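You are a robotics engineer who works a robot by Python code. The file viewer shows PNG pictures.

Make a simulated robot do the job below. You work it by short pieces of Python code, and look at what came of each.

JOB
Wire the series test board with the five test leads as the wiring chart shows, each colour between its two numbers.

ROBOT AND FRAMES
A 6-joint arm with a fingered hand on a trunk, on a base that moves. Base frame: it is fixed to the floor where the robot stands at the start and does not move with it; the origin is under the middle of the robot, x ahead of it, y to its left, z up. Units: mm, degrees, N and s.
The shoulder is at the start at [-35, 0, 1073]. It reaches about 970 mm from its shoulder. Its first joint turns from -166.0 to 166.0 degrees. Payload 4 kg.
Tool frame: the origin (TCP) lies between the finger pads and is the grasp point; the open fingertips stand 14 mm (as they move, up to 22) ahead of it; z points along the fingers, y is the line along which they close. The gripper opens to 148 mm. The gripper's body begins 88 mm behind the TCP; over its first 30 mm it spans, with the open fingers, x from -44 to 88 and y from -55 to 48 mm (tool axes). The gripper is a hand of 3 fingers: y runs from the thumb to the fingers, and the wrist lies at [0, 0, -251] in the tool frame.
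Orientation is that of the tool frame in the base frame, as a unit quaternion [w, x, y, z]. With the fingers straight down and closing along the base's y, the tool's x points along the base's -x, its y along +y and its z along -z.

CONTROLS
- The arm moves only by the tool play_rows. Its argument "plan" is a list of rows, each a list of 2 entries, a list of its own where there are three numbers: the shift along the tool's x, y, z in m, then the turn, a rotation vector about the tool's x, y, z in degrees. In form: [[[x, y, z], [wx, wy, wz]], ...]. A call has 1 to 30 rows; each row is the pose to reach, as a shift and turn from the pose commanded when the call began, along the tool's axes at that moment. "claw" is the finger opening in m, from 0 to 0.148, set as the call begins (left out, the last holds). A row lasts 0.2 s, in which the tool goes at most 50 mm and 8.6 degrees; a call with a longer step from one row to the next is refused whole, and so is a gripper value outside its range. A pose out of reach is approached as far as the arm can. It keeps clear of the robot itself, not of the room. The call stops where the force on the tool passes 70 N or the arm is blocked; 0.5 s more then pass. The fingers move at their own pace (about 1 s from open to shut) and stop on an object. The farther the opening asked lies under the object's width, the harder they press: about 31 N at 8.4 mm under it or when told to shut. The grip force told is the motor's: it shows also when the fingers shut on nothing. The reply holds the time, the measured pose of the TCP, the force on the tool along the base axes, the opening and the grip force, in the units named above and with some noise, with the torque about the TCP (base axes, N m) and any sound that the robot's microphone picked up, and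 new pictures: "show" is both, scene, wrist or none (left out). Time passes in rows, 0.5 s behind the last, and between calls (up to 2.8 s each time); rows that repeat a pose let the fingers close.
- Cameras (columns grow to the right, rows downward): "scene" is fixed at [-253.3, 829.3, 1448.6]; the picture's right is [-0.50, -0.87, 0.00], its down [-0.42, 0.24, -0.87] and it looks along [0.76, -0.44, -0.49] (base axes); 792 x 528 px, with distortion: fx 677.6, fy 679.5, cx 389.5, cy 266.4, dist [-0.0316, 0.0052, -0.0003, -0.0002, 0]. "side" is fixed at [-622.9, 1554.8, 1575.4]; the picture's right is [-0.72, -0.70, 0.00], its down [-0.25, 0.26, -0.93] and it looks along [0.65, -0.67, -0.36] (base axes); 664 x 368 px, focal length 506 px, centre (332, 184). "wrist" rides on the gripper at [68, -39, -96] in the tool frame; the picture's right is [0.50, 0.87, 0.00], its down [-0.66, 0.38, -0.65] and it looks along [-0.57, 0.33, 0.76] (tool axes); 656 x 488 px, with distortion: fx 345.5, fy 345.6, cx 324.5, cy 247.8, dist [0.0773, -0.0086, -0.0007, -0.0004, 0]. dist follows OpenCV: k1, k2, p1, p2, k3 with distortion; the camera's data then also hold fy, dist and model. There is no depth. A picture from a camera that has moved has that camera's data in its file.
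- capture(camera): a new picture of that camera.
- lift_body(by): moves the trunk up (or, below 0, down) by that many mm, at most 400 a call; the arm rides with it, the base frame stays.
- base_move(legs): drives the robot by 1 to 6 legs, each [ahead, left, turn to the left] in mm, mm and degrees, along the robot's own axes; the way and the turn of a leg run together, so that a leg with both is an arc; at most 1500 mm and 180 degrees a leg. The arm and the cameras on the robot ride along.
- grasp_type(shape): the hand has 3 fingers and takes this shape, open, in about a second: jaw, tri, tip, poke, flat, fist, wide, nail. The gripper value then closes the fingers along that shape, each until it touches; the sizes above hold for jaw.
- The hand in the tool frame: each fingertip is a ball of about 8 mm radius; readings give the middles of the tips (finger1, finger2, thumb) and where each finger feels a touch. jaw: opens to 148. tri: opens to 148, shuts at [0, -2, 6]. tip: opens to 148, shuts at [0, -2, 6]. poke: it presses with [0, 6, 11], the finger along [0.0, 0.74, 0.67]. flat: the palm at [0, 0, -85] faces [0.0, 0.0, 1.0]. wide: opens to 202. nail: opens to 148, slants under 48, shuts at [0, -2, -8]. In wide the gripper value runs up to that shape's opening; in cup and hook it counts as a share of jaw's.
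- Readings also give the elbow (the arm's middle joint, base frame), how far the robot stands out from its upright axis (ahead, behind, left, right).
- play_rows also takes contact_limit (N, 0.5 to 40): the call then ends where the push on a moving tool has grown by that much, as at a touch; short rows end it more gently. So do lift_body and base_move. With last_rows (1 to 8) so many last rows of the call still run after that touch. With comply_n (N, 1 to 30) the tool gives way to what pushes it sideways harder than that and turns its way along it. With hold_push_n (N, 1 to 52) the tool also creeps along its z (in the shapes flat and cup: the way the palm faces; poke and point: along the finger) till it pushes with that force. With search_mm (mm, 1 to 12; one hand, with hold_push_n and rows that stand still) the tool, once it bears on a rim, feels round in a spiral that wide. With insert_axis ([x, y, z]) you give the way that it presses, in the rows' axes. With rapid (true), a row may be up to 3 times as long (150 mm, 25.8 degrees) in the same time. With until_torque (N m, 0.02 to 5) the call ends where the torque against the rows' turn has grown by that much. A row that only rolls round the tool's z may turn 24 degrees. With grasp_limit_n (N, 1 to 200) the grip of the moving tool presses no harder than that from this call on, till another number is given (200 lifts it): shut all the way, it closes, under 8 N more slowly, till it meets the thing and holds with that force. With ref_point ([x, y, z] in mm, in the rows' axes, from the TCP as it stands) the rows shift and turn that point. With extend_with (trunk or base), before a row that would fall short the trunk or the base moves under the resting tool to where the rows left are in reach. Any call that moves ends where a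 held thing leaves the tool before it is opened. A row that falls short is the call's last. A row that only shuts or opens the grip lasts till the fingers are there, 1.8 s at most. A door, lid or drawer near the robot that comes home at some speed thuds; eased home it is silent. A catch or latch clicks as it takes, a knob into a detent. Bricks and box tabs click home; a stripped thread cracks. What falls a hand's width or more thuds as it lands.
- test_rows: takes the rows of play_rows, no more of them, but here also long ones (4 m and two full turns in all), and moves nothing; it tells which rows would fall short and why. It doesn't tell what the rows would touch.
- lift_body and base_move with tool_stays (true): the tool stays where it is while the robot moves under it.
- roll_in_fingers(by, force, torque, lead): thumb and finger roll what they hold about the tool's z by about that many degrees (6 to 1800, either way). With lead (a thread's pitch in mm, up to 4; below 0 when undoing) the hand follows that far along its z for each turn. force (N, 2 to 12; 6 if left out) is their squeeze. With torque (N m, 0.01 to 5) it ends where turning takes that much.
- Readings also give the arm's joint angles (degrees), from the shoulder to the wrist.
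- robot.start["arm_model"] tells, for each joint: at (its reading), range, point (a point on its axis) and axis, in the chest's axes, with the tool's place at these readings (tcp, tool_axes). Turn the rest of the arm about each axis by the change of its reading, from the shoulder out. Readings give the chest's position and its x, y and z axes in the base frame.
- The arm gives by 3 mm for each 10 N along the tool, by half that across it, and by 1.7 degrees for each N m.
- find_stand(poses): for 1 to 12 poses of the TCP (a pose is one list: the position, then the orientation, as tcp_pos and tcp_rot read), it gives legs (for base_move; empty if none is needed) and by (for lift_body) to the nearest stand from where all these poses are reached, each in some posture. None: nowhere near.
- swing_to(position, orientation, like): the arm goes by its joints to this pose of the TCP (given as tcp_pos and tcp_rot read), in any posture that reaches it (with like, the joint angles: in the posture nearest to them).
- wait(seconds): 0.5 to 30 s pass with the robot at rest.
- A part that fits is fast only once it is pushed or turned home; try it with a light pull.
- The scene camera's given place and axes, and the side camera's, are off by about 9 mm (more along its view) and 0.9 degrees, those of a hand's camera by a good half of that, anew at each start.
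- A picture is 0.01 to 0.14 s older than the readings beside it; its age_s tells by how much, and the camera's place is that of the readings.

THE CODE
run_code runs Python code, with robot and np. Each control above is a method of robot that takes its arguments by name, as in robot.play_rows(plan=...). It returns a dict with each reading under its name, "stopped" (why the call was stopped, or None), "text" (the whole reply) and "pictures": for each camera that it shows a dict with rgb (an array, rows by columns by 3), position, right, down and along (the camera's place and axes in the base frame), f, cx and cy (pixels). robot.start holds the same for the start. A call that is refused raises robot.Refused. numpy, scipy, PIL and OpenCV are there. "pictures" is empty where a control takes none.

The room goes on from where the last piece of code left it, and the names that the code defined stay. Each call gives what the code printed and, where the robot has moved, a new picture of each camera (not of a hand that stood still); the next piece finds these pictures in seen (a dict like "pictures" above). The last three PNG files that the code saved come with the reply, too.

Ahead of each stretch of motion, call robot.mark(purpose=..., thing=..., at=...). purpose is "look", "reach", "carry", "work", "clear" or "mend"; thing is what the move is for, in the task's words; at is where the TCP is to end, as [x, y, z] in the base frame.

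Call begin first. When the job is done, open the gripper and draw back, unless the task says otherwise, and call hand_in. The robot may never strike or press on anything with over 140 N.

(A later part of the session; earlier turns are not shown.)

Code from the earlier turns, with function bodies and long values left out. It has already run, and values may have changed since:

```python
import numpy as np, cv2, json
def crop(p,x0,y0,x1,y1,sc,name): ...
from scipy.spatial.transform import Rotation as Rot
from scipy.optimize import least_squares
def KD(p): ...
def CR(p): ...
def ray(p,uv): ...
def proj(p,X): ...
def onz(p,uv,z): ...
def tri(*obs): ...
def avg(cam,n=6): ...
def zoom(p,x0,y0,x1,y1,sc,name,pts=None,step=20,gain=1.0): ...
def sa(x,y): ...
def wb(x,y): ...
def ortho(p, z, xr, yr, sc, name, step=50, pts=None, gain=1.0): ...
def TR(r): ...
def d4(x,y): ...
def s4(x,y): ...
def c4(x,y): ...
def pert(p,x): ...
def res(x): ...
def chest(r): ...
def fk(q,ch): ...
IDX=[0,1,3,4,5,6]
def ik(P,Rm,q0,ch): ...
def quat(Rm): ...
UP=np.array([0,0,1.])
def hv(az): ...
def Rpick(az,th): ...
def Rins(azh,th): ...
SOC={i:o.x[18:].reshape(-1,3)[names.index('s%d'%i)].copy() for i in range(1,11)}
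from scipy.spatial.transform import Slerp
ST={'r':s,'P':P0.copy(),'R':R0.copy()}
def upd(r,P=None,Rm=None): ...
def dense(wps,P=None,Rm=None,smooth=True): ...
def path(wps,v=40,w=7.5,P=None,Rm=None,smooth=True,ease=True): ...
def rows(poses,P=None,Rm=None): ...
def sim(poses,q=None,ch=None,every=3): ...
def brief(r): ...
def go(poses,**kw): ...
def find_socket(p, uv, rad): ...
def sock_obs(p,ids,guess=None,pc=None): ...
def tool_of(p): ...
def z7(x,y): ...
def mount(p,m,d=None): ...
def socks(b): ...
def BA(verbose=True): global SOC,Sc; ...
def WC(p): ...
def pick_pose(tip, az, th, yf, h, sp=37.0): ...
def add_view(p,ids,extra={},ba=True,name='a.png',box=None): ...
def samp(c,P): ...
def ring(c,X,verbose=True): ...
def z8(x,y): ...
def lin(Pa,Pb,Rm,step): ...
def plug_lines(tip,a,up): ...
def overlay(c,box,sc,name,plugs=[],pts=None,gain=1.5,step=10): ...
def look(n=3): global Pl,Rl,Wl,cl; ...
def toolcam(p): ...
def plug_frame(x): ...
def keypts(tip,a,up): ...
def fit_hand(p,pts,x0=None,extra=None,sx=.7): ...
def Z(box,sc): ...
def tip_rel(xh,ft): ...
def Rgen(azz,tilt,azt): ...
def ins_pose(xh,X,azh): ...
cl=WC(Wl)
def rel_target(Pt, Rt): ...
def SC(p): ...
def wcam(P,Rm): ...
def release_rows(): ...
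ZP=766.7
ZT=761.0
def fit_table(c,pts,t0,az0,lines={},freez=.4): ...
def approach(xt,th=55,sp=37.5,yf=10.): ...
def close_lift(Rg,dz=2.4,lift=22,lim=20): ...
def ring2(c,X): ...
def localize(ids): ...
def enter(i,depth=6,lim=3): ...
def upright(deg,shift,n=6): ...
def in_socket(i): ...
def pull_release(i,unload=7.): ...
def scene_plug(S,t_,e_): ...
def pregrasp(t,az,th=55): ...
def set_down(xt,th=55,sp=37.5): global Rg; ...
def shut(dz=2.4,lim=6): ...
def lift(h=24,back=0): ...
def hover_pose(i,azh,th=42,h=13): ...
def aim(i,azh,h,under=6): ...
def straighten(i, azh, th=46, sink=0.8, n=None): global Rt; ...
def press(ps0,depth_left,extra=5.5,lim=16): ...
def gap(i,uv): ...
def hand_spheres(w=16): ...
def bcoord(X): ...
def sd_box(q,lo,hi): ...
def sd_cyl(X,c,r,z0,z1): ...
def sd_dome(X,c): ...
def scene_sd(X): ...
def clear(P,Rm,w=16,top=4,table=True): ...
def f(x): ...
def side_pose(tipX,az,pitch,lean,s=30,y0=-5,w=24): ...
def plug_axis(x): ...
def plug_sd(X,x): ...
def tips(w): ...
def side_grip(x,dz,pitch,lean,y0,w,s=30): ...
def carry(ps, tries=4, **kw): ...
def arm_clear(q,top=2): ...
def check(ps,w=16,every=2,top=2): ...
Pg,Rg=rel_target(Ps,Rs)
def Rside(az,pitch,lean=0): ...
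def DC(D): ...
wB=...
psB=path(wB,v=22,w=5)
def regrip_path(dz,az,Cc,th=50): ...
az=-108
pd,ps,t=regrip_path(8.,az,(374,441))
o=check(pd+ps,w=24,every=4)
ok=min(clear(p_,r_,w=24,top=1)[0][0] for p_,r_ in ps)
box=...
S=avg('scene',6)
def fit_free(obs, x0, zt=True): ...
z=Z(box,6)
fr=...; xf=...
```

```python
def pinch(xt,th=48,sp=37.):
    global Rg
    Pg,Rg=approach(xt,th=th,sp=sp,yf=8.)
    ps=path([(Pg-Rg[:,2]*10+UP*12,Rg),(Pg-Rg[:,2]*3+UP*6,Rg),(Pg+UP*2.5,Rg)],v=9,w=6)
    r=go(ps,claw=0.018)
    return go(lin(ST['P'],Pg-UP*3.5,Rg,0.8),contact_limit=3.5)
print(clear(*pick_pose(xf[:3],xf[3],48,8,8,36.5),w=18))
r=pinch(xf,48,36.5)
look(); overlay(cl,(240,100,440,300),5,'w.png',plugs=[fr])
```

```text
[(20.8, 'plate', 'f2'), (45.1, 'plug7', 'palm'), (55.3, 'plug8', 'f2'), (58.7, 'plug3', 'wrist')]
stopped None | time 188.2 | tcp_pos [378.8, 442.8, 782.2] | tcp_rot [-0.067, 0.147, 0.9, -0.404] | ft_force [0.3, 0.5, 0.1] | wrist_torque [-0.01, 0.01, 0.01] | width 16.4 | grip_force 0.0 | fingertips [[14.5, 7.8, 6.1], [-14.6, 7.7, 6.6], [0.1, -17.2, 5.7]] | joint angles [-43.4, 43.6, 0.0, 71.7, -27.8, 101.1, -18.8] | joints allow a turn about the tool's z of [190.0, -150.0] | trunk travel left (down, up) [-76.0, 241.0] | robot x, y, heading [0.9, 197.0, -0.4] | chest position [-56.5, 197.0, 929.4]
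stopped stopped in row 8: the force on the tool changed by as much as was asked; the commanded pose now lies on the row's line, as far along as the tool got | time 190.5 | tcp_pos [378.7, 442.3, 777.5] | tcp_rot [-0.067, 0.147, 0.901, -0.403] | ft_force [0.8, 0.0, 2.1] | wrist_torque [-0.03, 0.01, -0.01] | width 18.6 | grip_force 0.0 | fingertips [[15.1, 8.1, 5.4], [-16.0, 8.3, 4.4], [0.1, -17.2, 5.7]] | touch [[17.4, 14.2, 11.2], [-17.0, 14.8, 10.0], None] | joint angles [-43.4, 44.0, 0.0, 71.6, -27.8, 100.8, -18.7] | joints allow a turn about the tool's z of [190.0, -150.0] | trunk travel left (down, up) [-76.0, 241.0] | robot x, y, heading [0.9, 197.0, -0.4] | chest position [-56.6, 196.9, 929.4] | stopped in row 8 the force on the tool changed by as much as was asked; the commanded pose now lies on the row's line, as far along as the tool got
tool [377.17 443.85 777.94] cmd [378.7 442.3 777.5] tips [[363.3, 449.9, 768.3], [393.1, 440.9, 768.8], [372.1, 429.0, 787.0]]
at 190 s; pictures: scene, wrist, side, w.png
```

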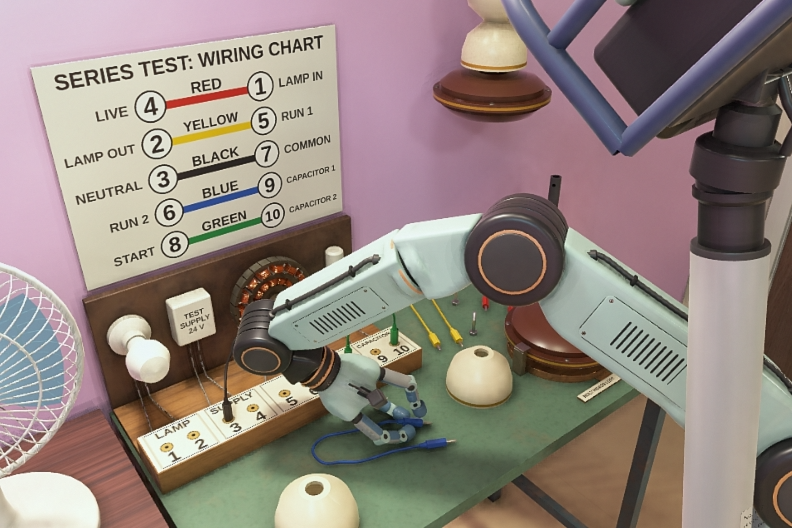

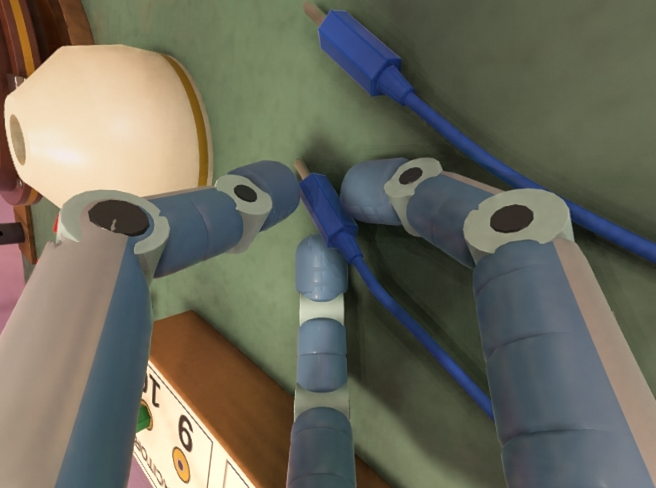

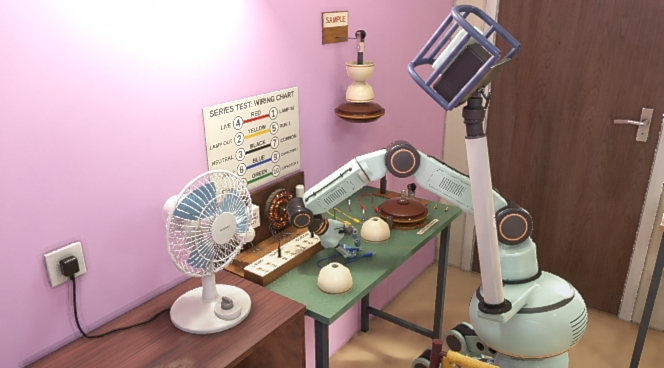

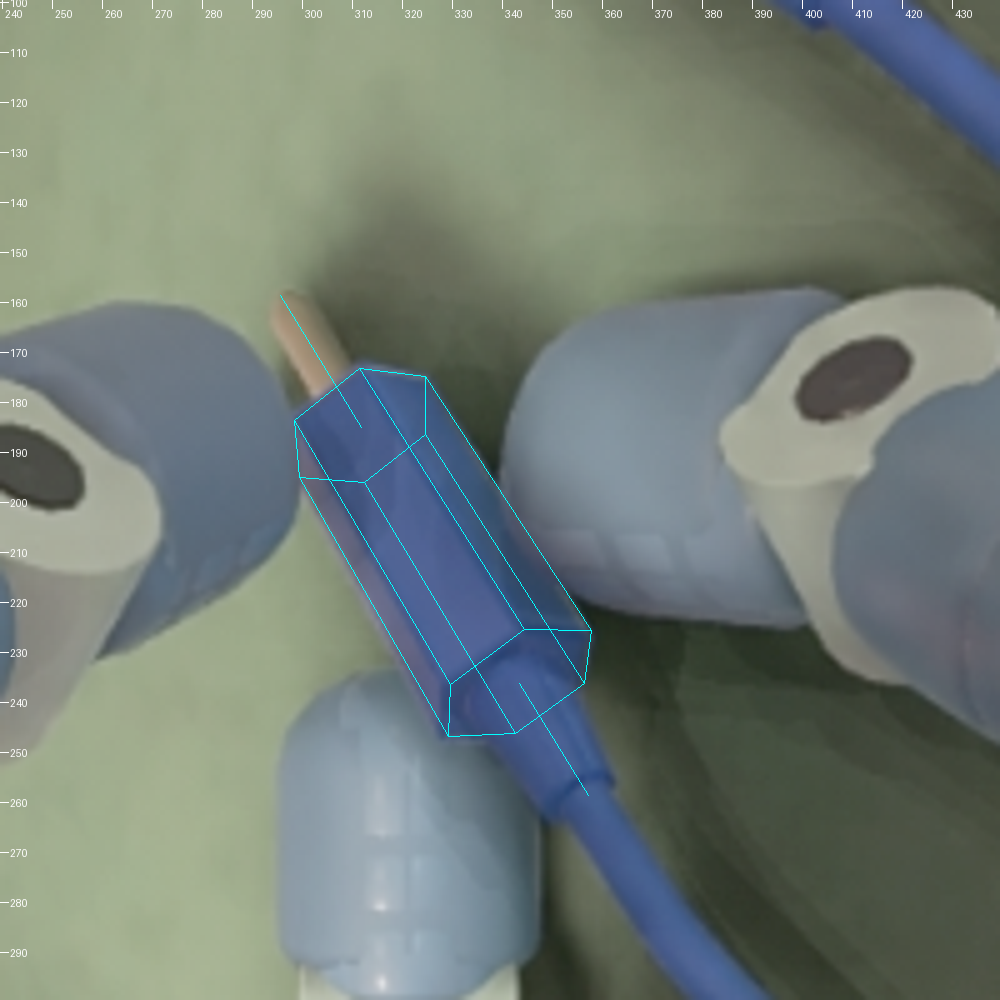

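```python
r=shut()
robot.mark(purpose='carry',thing='blue plug to socket 6',at=hover_pose(6,178)[0].tolist())
r=lift(20,0)
look(); zoom(Wl,240,100,440,300,5,'w.png',gain=1.4,step=10)
for i in(6,9):
  for azh in(165,172,180,188,195):
    Pq,Rq=hover_pose(i,azh,th=45,h=-16.4); q1,e=ik(Pq,Rq,np.array([-36,6,0,125,-110,19,118.]),chest(ST['r'])); print(i,azh,q1[IDX].round(),clear(Pq,Rq,w=9,top=3))
```

```text
stopped None | time 192.4 | tcp_pos [378.0, 444.2, 777.1] | tcp_rot [-0.067, 0.147, 0.9, -0.404] | ft_force [0.1, -0.8, 4.0] | mean force [-0.1, 0.16, 3.63] | wrist_torque [-0.04, 0.02, -0.01] | width 6.8 | grip_force 6.1 | fingertips [[12.5, 5.5, 5.5], [-12.0, 5.2, 5.4], [-0.2, -9.3, 5.7]] | touch [[7.2, 4.9, 6.0], [-6.9, 5.5, 5.4], [-0.2, -4.1, 7.2]] | joint angles [-43.4, 44.2, 0.0, 71.5, -27.8, 100.7, -18.6] | joints allow a turn about the tool's z of [190.0, -150.0] | trunk travel left (down, up) [-76.0, 241.0] | robot x, y, heading [0.9, 197.0, -0.4] | chest position [-56.6, 196.9, 929.4]
stopped None | time 193.8 | tcp_pos [378.1, 442.9, 795.5] | tcp_rot [-0.066, 0.148, 0.901, -0.403] | ft_force [1.3, 0.6, 0.2] | wrist_torque [-0.02, 0.02, 0.03] | width 6.5 | grip_force 6.2 | fingertips [[11.6, 5.8, 6.5], [-12.1, 6.1, 6.0], [0.4, -7.7, 5.3]] | touch [[6.3, 4.9, 6.3], [-7.1, 5.0, 4.5], [0.0, -3.5, 7.6]] | joint angles [-43.7, 42.5, 0.0, 71.4, -27.8, 102.3, -19.2] | joints allow a turn about the tool's z of [190.0, -150.0] | trunk travel left (down, up) [-76.0, 241.0] | robot x, y, heading [0.9, 197.0, -0.4] | chest position [-56.5, 197.0, 929.4]
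tool [376.98 444.98 794.77] cmd [378.7 442.3 795.1] tips [[365.7, 447.8, 786.1], [388.3, 440.7, 786.2], [373.7, 436.5, 797.0]]
6 165 [-52.  27.  98. -73.  53. 116.] [(-3.0, 'plate', 'th'), (14.7, 'plug7', 'f2'), (49.1, 'plug8', 'f2')]
6 172 [-51.  24. 102. -78.  47. 115.] [(-3.0, 'plate', 'th'), (12.4, 'plug7', 'f2'), (45.3, 'plug8', 'f2')]
6 180 [-49.  22. 107. -84.  40. 114.] [(-3.0, 'plate', 'th'), (9.6, 'plug7', 'f2'), (40.3, 'plug8', 'f2')]
6 188 [-47.  19. 111. -91.  33. 113.] [(-3.0, 'plate', 'th'), (6.7, 'plug7', 'f2'), (34.9, 'plug8', 'f2')]
6 195 [-44.  18. 113. -98.  27. 114.] [(-3.0, 'plate', 'th'), (2.9, 'plug7', 'f2'), (30.6, 'plug8', 'f2')]
9 165 [-40.  16. 114. -84.  42. 120.] [(-3.0, 'plate', 'th'), (4.5, 'plug8', 'f1'), (14.7, 'plug10', 'f2')]
9 172 [-38.  14. 117. -91.  37. 120.] [(-3.0, 'plate', 'th'), (7.2, 'plug8', 'f1'), (12.4, 'plug10', 'f2')]
9 180 [ -35.   12.  121. -100.   30.  121.] [(-3.0, 'plate', 'th'), (9.6, 'plug10', 'f2'), (11.3, 'plug8', 'f1')]
9 188 [ -32.   10.  123. -112.   23.  125.] [(-3.0, 'plate', 'th'), (6.7, 'plug10', 'f2'), (16.0, 'plug8', 'f1')]
9 195 [ -28.    9.  124. -127.   17.  133.] [(-3.0, 'plate', 'th'), (2.9, 'plug10', 'f2'), (20.1, 'plug8', 'f1')]
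at 194 s; pictures: scene, wrist, side, w.png
```

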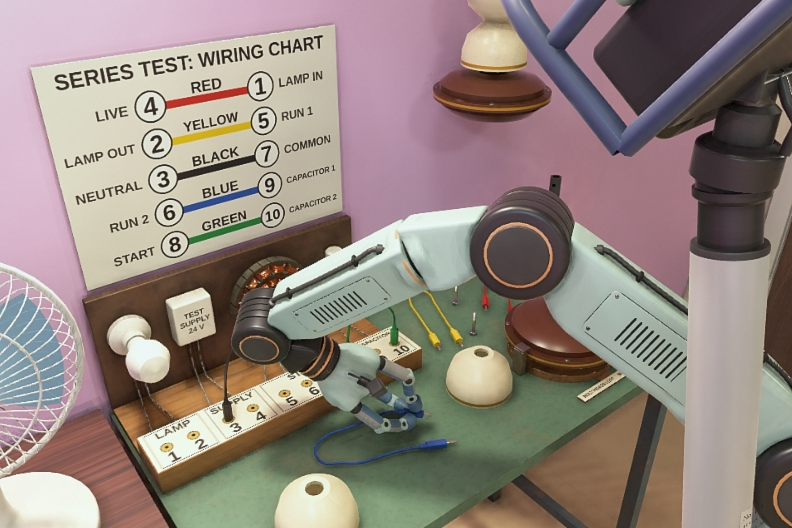

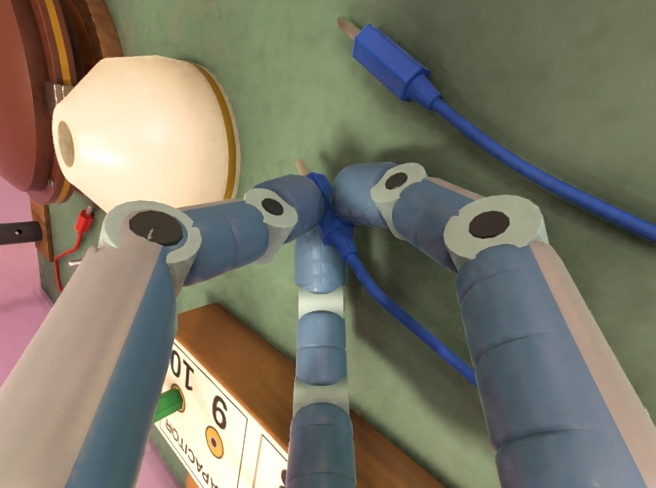

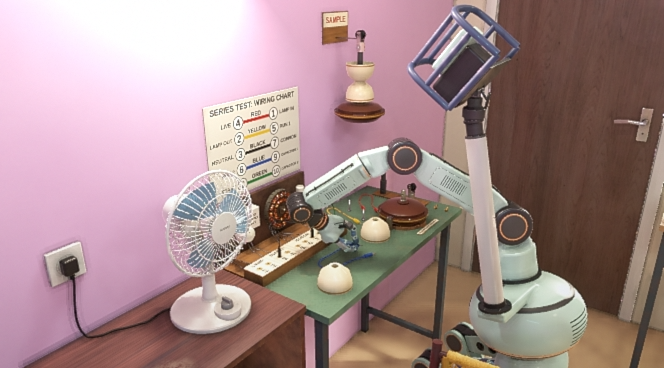

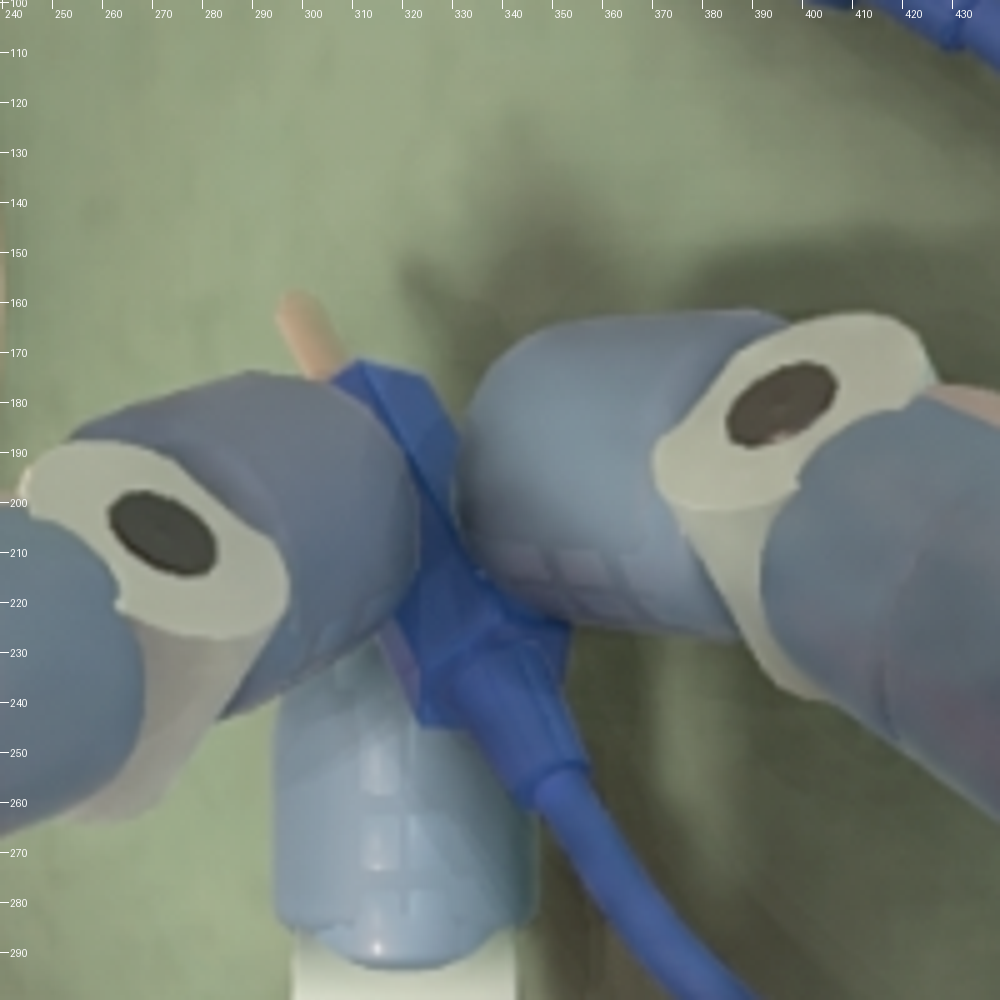

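```python
z=Z((240,100,440,300),5)
xh=fit_hand(Wl,dict(T=z(296,312),F1=z(357,361),F2=z(425,373),E=z(557,782),Bm=z(421,724),B0=z(425,668),B2=z(573,622)),x0=np.array([0,6,5,60,0,0.]))
tip_rel(xh,ST['r']['fingertips'])
for azh in(165,172,180,188):
  for th in(50,60):
    Pq,Rq=ins_pose(np.r_[xh[:3],th,0,0],SOC[6]-UP*16.4,azh); q1,e=ik(Pq,Rq,np.array([-36,6,0,125,-110,19,118.]),chest(ST['r'])); print(azh,th,q1[IDX].round(),clear(Pq,Rq,w=12,top=3))
Ph,Rh=ins_pose(np.r_[xh[:3],56,0,0],SOC[6]+UP*13,176)
P0=ST['P'].copy(); sl=Slerp([0,1],Rot.from_matrix(np.array([ST['R'],Rh])))
wps=[(np.array([388,462,838.]),sl(.3).as_matrix()),(np.array([440,525,868.]),sl(.75).as_matrix()),(Ph,Rh)]
ps=path(wps,v=20,w=6); print(len(ps)); o=check(ps,w=7,every=3)
```

```text
x [-0.16  3.53  5.34 64.99  0.72 -1.31] sd [0.52 0.34 0.86 0.52 0.47 1.35] tip [ -0.61 -11.68  37.96] res [ 0.1 -0.5  0.1 -0.1 -0.3  0.9  0.2  0.6  0.8 -0.1 -0.3 -0.5 -0.6 -0.2  0.2  0.2 -0.2]
behind tip 36.1 lat -11.7 up -2.8 dist 12.0
behind tip 36.3 lat 12.0 up -2.3 dist 12.2
behind tip 31.3 lat -0.9 up 10.2 dist 10.2
165 50 [-50.  26.  95. -65.  51. 107.] [(-0.7, 'plate', 'th'), (8.2, 'plug7', 'f2'), (42.4, 'plug8', 'f2')]
165 60 [-47.  26.  89. -49.  50.  91.] [(1.8, 'plate', 'th'), (6.1, 'plug7', 'f2'), (38.3, 'plug8', 'f2')]
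172 50 [-49.  24.  99. -69.  45. 104.] [(-0.7, 'plate', 'th'), (6.7, 'plug7', 'f2'), (38.9, 'plug8', 'f2')]
172 60 [-46.  24.  93. -49.  45.  85.] [(1.8, 'plate', 'th'), (3.2, 'plug7', 'f2'), (35.5, 'plug8', 'f2')]
180 50 [-48.  22. 103. -72.  38. 101.] [(-0.7, 'plate', 'th'), (3.4, 'plug7', 'f2'), (35.2, 'plug8', 'f2')]
180 60 [-45.  22.  96. -49.  40.  78.] [(0.4, 'plug7', 'f2'), (1.8, 'plate', 'th'), (32.7, 'plug8', 'f2')]
188 50 [-45.  19. 106. -76.  31.  97.] [(-0.7, 'plate', 'th'), (0.1, 'plug7', 'f2'), (31.7, 'plug8', 'f2')]
188 60 [-43.  21.  98. -48.  34.  69.] [(-1.4, 'plug7', 'f2'), (1.8, 'plate', 'th'), (30.9, 'plug8', 'f2')]
20
0 [379. 444. 798.] [-43.  42.  72. -27. 101. -18.] dq1 [(24.3, 'plate', 'f2'), (46.6, 'plug7', 'palm')] [(82, 'lamp', 'fore')] 
3 [384. 453. 819.] [-43.  35.  76. -24.  94.  -7.] dq4 [(43.0, 'plate', 'f2'), (52.6, 'plug8', 'f2')] [(115, 'stator', 'fore')] 
6 [393. 467. 840.] [-43.  28.  81. -22.  85.   5.] dq4 [(58.2, 'plug8', 'f2'), (61.5, 'plate', 'f2')] [(153, 'stator', 'fore')] 
9 [411. 490. 851.] [-44.  23.  84. -23.  74.  19.] dq5 [(55.0, 'plate', 'f2'), (61.5, 'plug8', 'f2')] [(182, 'stator', 'fore')] 
12 [430. 513. 862.] [-45.  20.  88. -27.  64.  36.] dq6 [(49.7, 'plug7', 'f2'), (51.4, 'plate', 'f1')] [(207, 'stator', 'fore')] 
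15 [455. 533. 863.] [-47.  19.  92. -37.  53.  57.] dq8 [(28.6, 'plug7', 'f2'), (45.0, 'plate', 'th')] [(217, 'stator', 'fore')] 
18 [485. 549. 854.] [-47.  20.  95. -52.  45.  82.] dq8 [(15.4, 'plug7', 'f2'), (32.9, 'plate', 'th')] [(195, 'dome2', 'fore')] 
19 [488. 551. 853.] [-47.  21.  96. -54.  44.  86.] dq4 [(15.4, 'plug7', 'f2'), (31.5, 'plate', 'th')] [(191, 'dome2', 'fore')]
at 194 s; pictures: none, as the robot has not moved
```

```python
Ph,Rh=ins_pose(np.r_[xh[:3],58,0,0],SOC[6]+UP*12,166)
sl=Slerp([0,1],Rot.from_matrix(np.array([ST['R'],Rh])))
wps=[(np.array([388,462,838.]),sl(.3).as_matrix()),(np.array([440,528,868.]),sl(.75).as_matrix()),(Ph,Rh)]
ps=path(wps,v=20,w=6.5); print(len(ps)); o=check(ps,w=7,every=6)
robot.mark(purpose='carry',thing='blue plug to socket 6',at=Ph.tolist())
r=go(ps)
look(); box=(220,80,440,300); zoom(Wl,*box,5,'w.png',gain=1.4,step=10)
```

```text
20
0 [379. 444. 798.] [-43.  42.  72. -27. 101. -18.] dq1 [(24.3, 'plate', 'f2'), (46.4, 'plug7', 'palm')] [(81, 'lamp', 'fore')] 
6 [393. 468. 840.] [-43.  29.  79. -22.  87.   9.] dq5 [(58.3, 'plug8', 'f2'), (61.8, 'plate', 'f2')] [(147, 'stator', 'fore')] 
12 [430. 516. 862.] [-46.  22.  84. -27.  69.  42.] dq6 [(50.6, 'plate', 'f1'), (50.7, 'plug7', 'f2')] [(198, 'stator', 'fore')] 
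18 [485. 550. 853.] [-48.  23.  89. -48.  53.  87.] dq7 [(15.8, 'plug7', 'f2'), (32.4, 'plate', 'th')] [(197, 'dome2', 'fore')] 
19 [488. 552. 852.] [-48.  24.  89. -50.  52.  90.] dq3 [(15.6, 'plug7', 'f2'), (31.0, 'plate', 'th')] [(193, 'dome2', 'fore')] 
stopped None | time 198.2 | tcp_pos [488.3, 552.7, 851.7] | tcp_rot [0.217, 0.758, 0.592, 0.171] | ft_force [-1.2, 0.9, -0.5] | wrist_torque [0.0, 0.04, 0.0] | width 7.5 | grip_force 6.3 | fingertips [[11.6, 5.8, 6.5], [-12.1, 6.1, 6.0], [0.4, -7.7, 5.3]] | touch [[6.3, 3.9, 4.8], [-7.3, 4.1, 5.2], [0.3, -3.2, 7.2]] | joint angles [-48.4, 23.6, 0.0, 89.7, -50.0, 52.0, 90.2] | joints allow a turn about the tool's z of [80.0, -260.0] | trunk travel left (down, up) [-76.0, 241.0] | robot x, y, heading [0.9, 197.0, -0.4] | chest position [-56.5, 197.0, 929.4]
tool [486.1 551.8 852.5] cmd [488.5  551.88 851.73] tips [[497.0, 561.0, 850.1], [491.3, 538.0, 850.7], [482.6, 553.1, 843.9]]
at 198 s; pictures: scene, wrist, side, w.png
```

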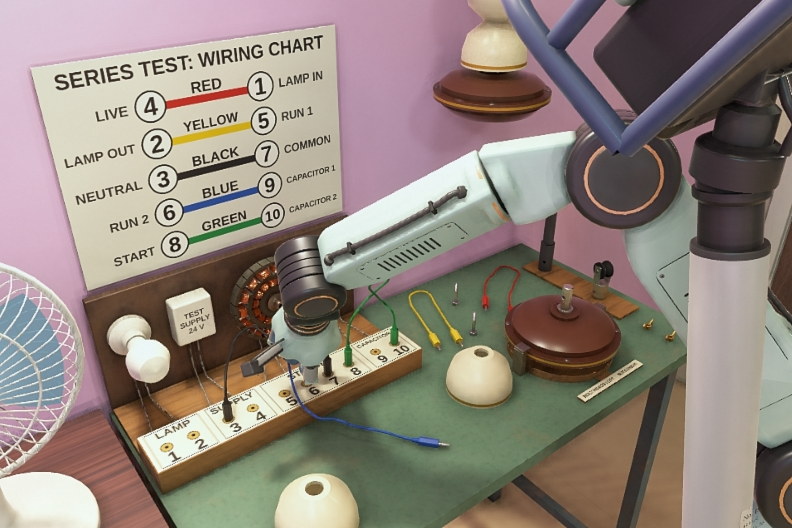

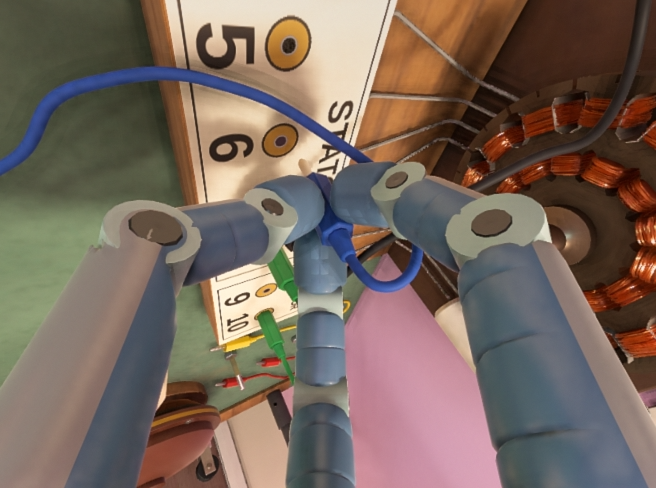

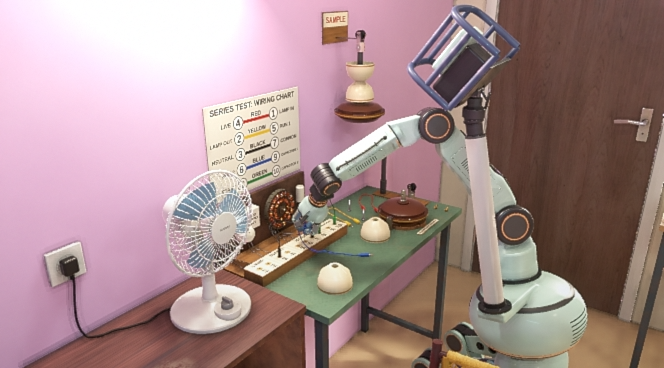

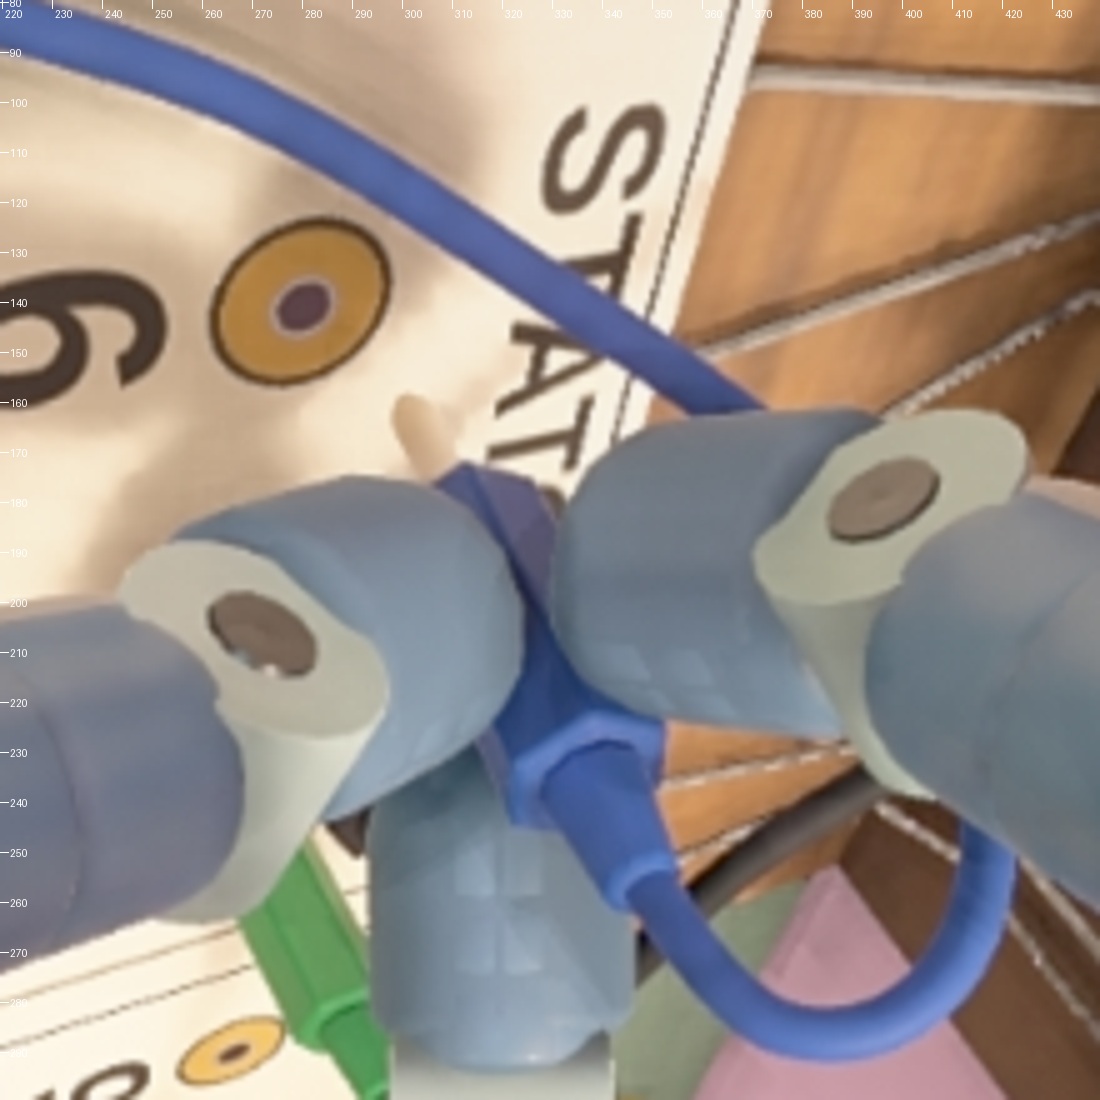

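```python
z=Z(box,5)
xh=fit_hand(Wl,dict(T=z(411,415),F1=z(467,463),F2=z(531,478),E=z(648,887),Bm=z(512,823),B0=z(515,765),B2=z(666,722)),x0=xh)
tip_rel(xh,ST['r']['fingertips'])
Pl,Rl=localize([5,6,9]); tip,a,up=plug_frame(xh); print(Pl+Rl@tip-SOC[6],Rl@a)
ST['P'],ST['R']=Pl.copy(),Rl
for azh in(160,166):
    Pa,Ra=aim(6,azh,-16.4,under=0); print(azh,clear(Pa,Ra,w=12,top=3))
Pa,Ra=aim(6,162,4.5,under=-1.5)
ps=path([(Pa,Ra)],v=4,w=2.5); print(len(ps),clear(Pa,Ra,w=7))
r=go(ps)
look(); zoom(Wl,*box,5,'w.png',gain=1.4,step=10)
```

```text
x [-0.02  3.23  4.8  67.75  0.6  -0.98] sd [0.53 0.34 0.86 0.5  0.46 1.31] tip [ -0.4  -10.4   38.12] res [-0.1 -0.2 -0.8 -0.4  0.5  0.5 -0.9 -0.4  1.1  0.1  0.2 -0.3  0.   0.8  0.4  0.2 -0.1]
behind tip 35.5 lat -11.6 up -3.2 dist 12.0
behind tip 35.9 lat 12.1 up -2.9 dist 12.5
behind tip 31.4 lat -0.6 up 9.9 dist 9.9
5 d [-0.23 -1.91] r 8.58 n 72; 6 d [-0.25 -2.11] r 8.51 n 72; 9 d [-0.36 -2.43] r 8.57 n 43; 
shift [ 0.44  1.74 -0.47 -0.03  0.    0.06  8.53] sd [0.3  0.11 0.39]
[ 3.51  0.05 13.17] [ 0.16 -0.05 -0.99]
160 [(3.5, 'plate', 'th'), (4.0, 'plug7', 'f2'), (36.0, 'plug8', 'f2')]
166 [(1.5, 'plug7', 'f2'), (3.5, 'plate', 'th'), (33.6, 'plug8', 'f2')]
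6 [(12.3, 'plug7', 'f2'), (25.0, 'plate', 'th'), (45.8, 'plug8', 'f2'), (69.8, 'plug3', 'cam')]
stopped None | time 199.8 | tcp_pos [489.8, 550.5, 843.9] | tcp_rot [0.164, 0.792, 0.575, 0.127] | ft_force [0.0, -0.3, -0.1] | wrist_torque [0.03, -0.01, 0.0] | width 7.5 | grip_force 6.4 | fingertips [[11.6, 5.8, 6.5], [-12.1, 6.1, 6.0], [0.4, -7.7, 5.3]] | touch [[6.0, 4.2, 4.8], [-6.8, 4.3, 5.2], [0.1, -2.4, 7.0]] | joint angles [-45.6, 25.5, 0.0, 83.9, -37.6, 54.7, 82.3] | joints allow a turn about the tool's z of [90.0, -250.0] | trunk travel left (down, up) [-76.0, 241.0] | robot x, y, heading [0.9, 197.0, -0.4] | chest position [-56.5, 197.0, 929.4]
tool [488.94 551.27 845.41] cmd [488.56 552.1  844.66] tips [[500.1, 559.9, 842.0], [492.9, 537.3, 842.2], [484.4, 553.2, 837.4]]
at 200 s; pictures: scene, wrist, side, w.png
```

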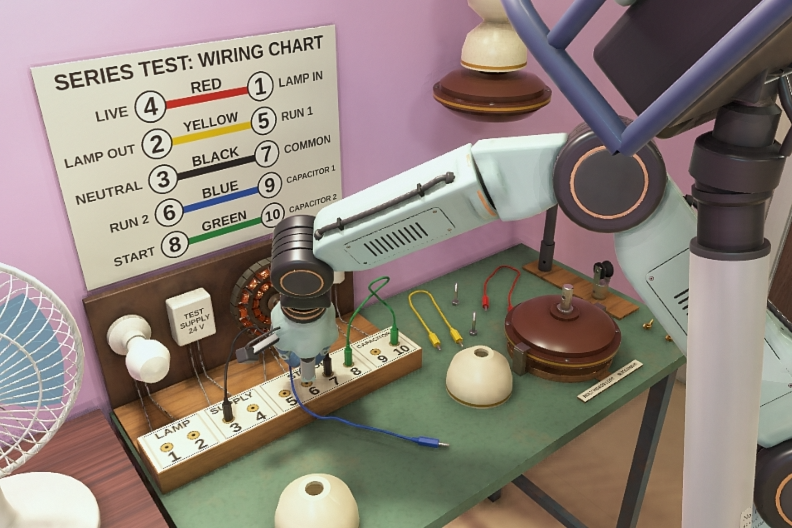

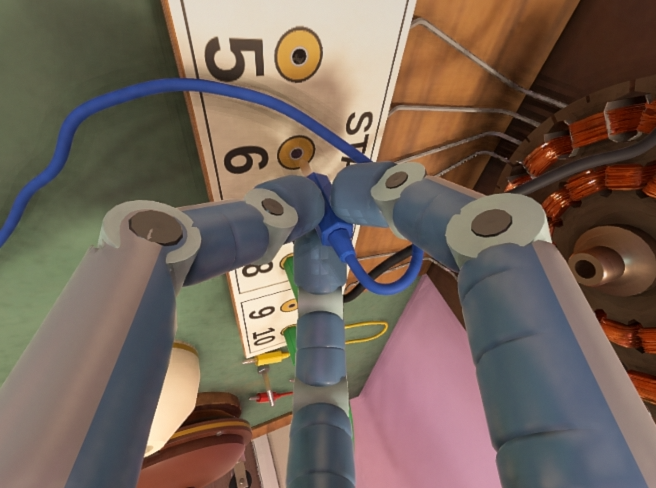

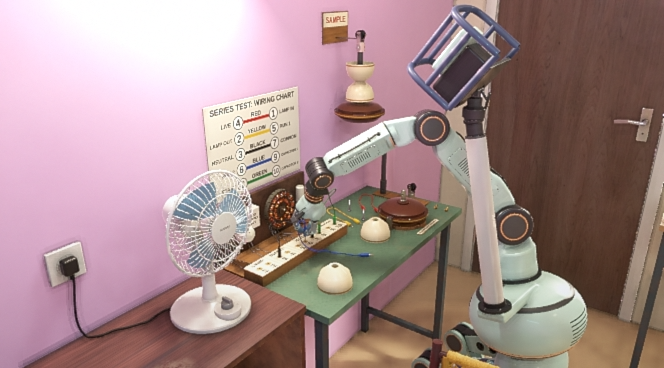

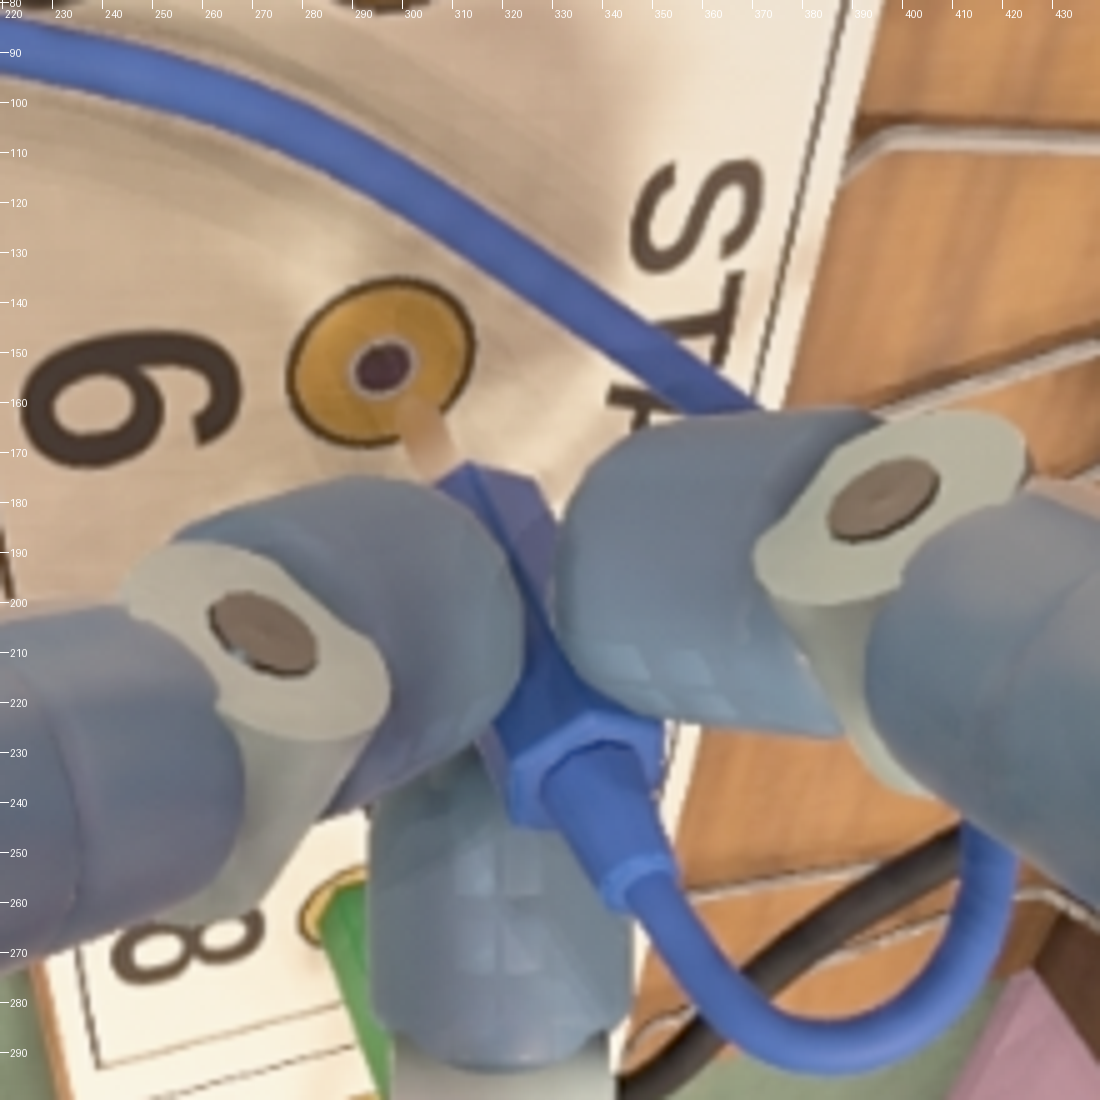

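```python
Pl,Rl=localize([5,6]); tip,a,up=plug_frame(xh); print(Pl+Rl@tip-SOC[6],Rl@a)
ST['P'],ST['R']=Pl.copy(),Rl
robot.mark(purpose='work',thing='blue plug into socket 6',at=(Pl-UP*21).tolist())
r=enter(6,depth=5.5,lim=3)
look(); zoom(Wl,*box,5,'w.png',gain=1.4,step=10)
```

```text
5 d [ 0.35 -0.81] r 8.58 n 72; 6 d [ 0.44 -1.01] r 8.52 n 67; 
shift [-0.09  0.59 -0.54  0.02  0.01 -0.04  8.52] sd [0.29 0.27 0.4 ]
[ 0.4  -0.17  4.69] [ 0.03 -0.01 -1.  ]
stopped None | time 202.0 | tcp_pos [489.3, 550.9, 835.7] | tcp_rot [0.164, 0.792, 0.575, 0.127] | ft_force [-0.5, -0.8, 1.1] | wrist_torque [0.02, -0.01, -0.03] | width 7.5 | grip_force 6.0 | fingertips [[11.6, 5.8, 6.5], [-12.1, 6.1, 6.0], [0.4, -7.7, 5.3]] | touch [[5.4, 3.8, 5.0], [-6.3, 4.1, 4.3], [0.2, -2.1, 7.8]] | joint angles [-45.5, 26.0, 0.0, 84.6, -38.2, 53.7, 83.2] | joints allow a turn about the tool's z of [90.0, -250.0] | trunk travel left (down, up) [-76.0, 241.0] | robot x, y, heading [0.9, 197.0, -0.4] | chest position [-56.6, 196.9, 929.4]
tool [488.51 552.2  837.4 ] cmd [488.39 552.02 834.64] tips [[499.7, 560.8, 834.0], [492.4, 538.3, 834.2], [484.0, 554.2, 829.4]]
at 202 s; pictures: scene, wrist, side, w.png
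```

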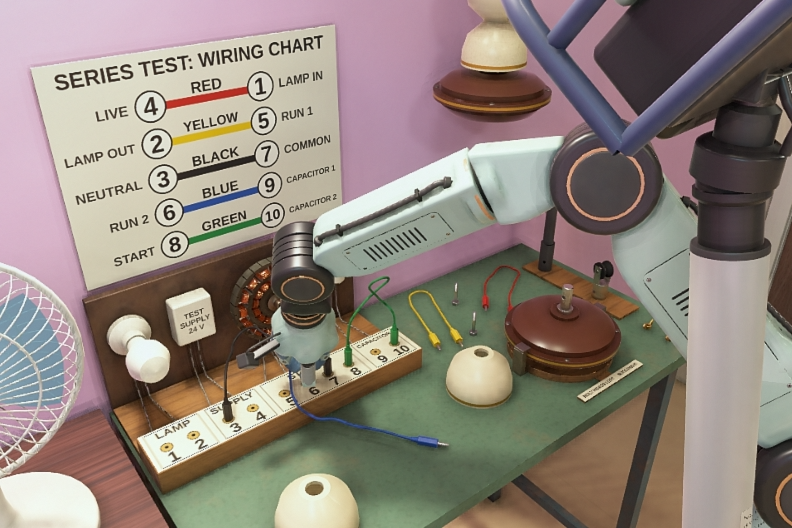

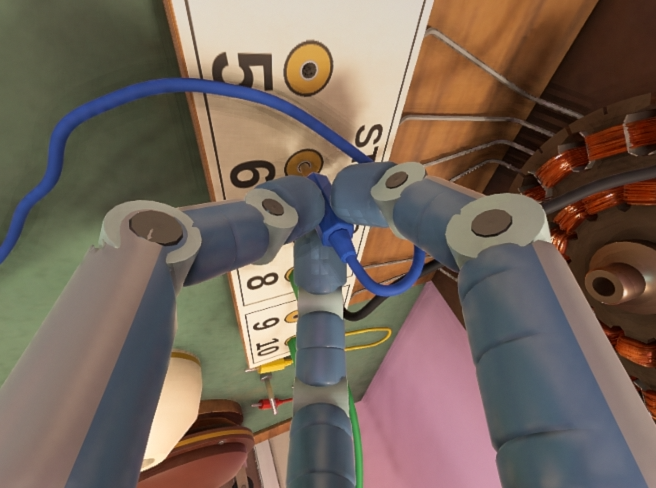

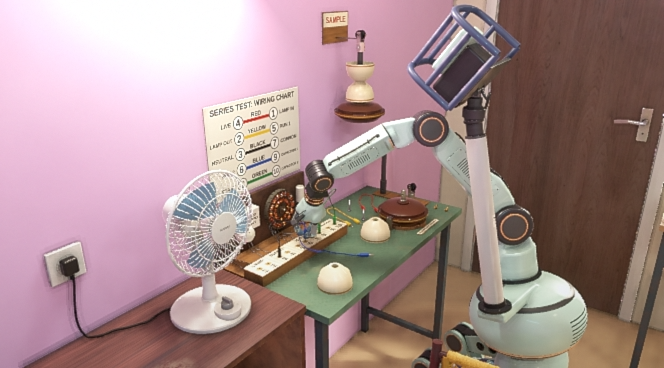

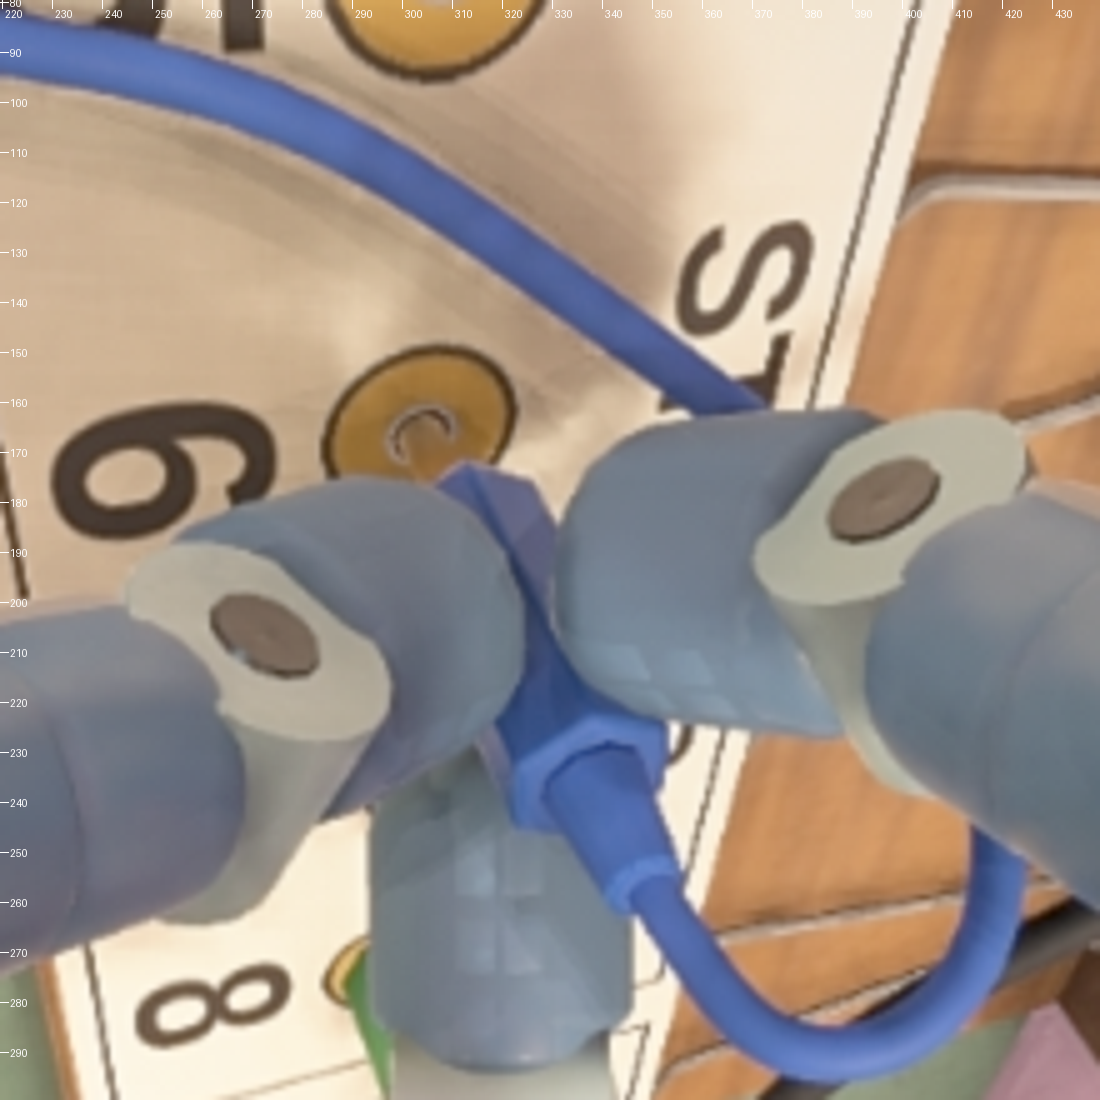

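```python
Pl,Rl=localize([5,6]); tip,a,up=plug_frame(xh); d=Pl+Rl@tip-SOC[6]; print(d,Rl@a)
ST['P'],ST['R']=Pl.copy(),Rl
ps=straighten(6,162,th=66,sink=1.0,n=1)
r=press(ps,16.4+d[2]-1.0,extra=7,lim=13)
look(); zoom(Wl,*box,5,'w.png',gain=1.4,step=10)
```

```text
5 d [ 0.84 -0.68] r 8.62 n 72; 6 d [ 0.92 -1.15] r 8.62 n 48; 
shift [-0.26  0.13 -1.23  0.02  0.01 -0.    8.53] sd [0.29 0.27 0.43]
[-0.14  0.34 -4.01] [ 0.03 -0.01 -1.  ]
shift [ 1.21 -0.55 -1.  ] turn 0.8077627524695609
stopped stopped in row 20: the force on the tool changed by as much as was asked; the commanded pose now lies on the row's line, as far along as the tool got | time 206.6 | tcp_pos [490.6, 551.4, 823.0] | tcp_rot [0.17, 0.792, 0.573, 0.124] | ft_force [-0.6, 0.0, 2.9] | wrist_torque [-0.01, -0.06, -0.01] | width 6.5 | grip_force 20.0 | fingertips [[9.2, 3.0, 4.3], [-9.9, 2.7, 4.4], [-0.4, -1.6, 1.7]] | touch [None, [-5.0, 4.2, 7.9], None] | joint angles [-45.5, 27.3, 0.0, 84.6, -39.3, 53.4, 84.6] | joints allow a turn about the tool's z of [90.0, -250.0] | trunk travel left (down, up) [-76.0, 241.0] | robot x, y, heading [0.9, 197.0, -0.4] | chest position [-56.8, 196.9, 929.4] | stopped in row 20 the force on the tool changed by as much as was asked; the commanded pose now lies on the row's line, as far along as the tool got
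tool [488.88 551.58 824.4 ] cmd [490.6 551.4 823. ] tips [[496.1, 558.9, 821.7], [489.8, 540.8, 821.5], [488.0, 551.4, 822.2]]
at 207 s; pictures: scene, wrist, side, w.png
```

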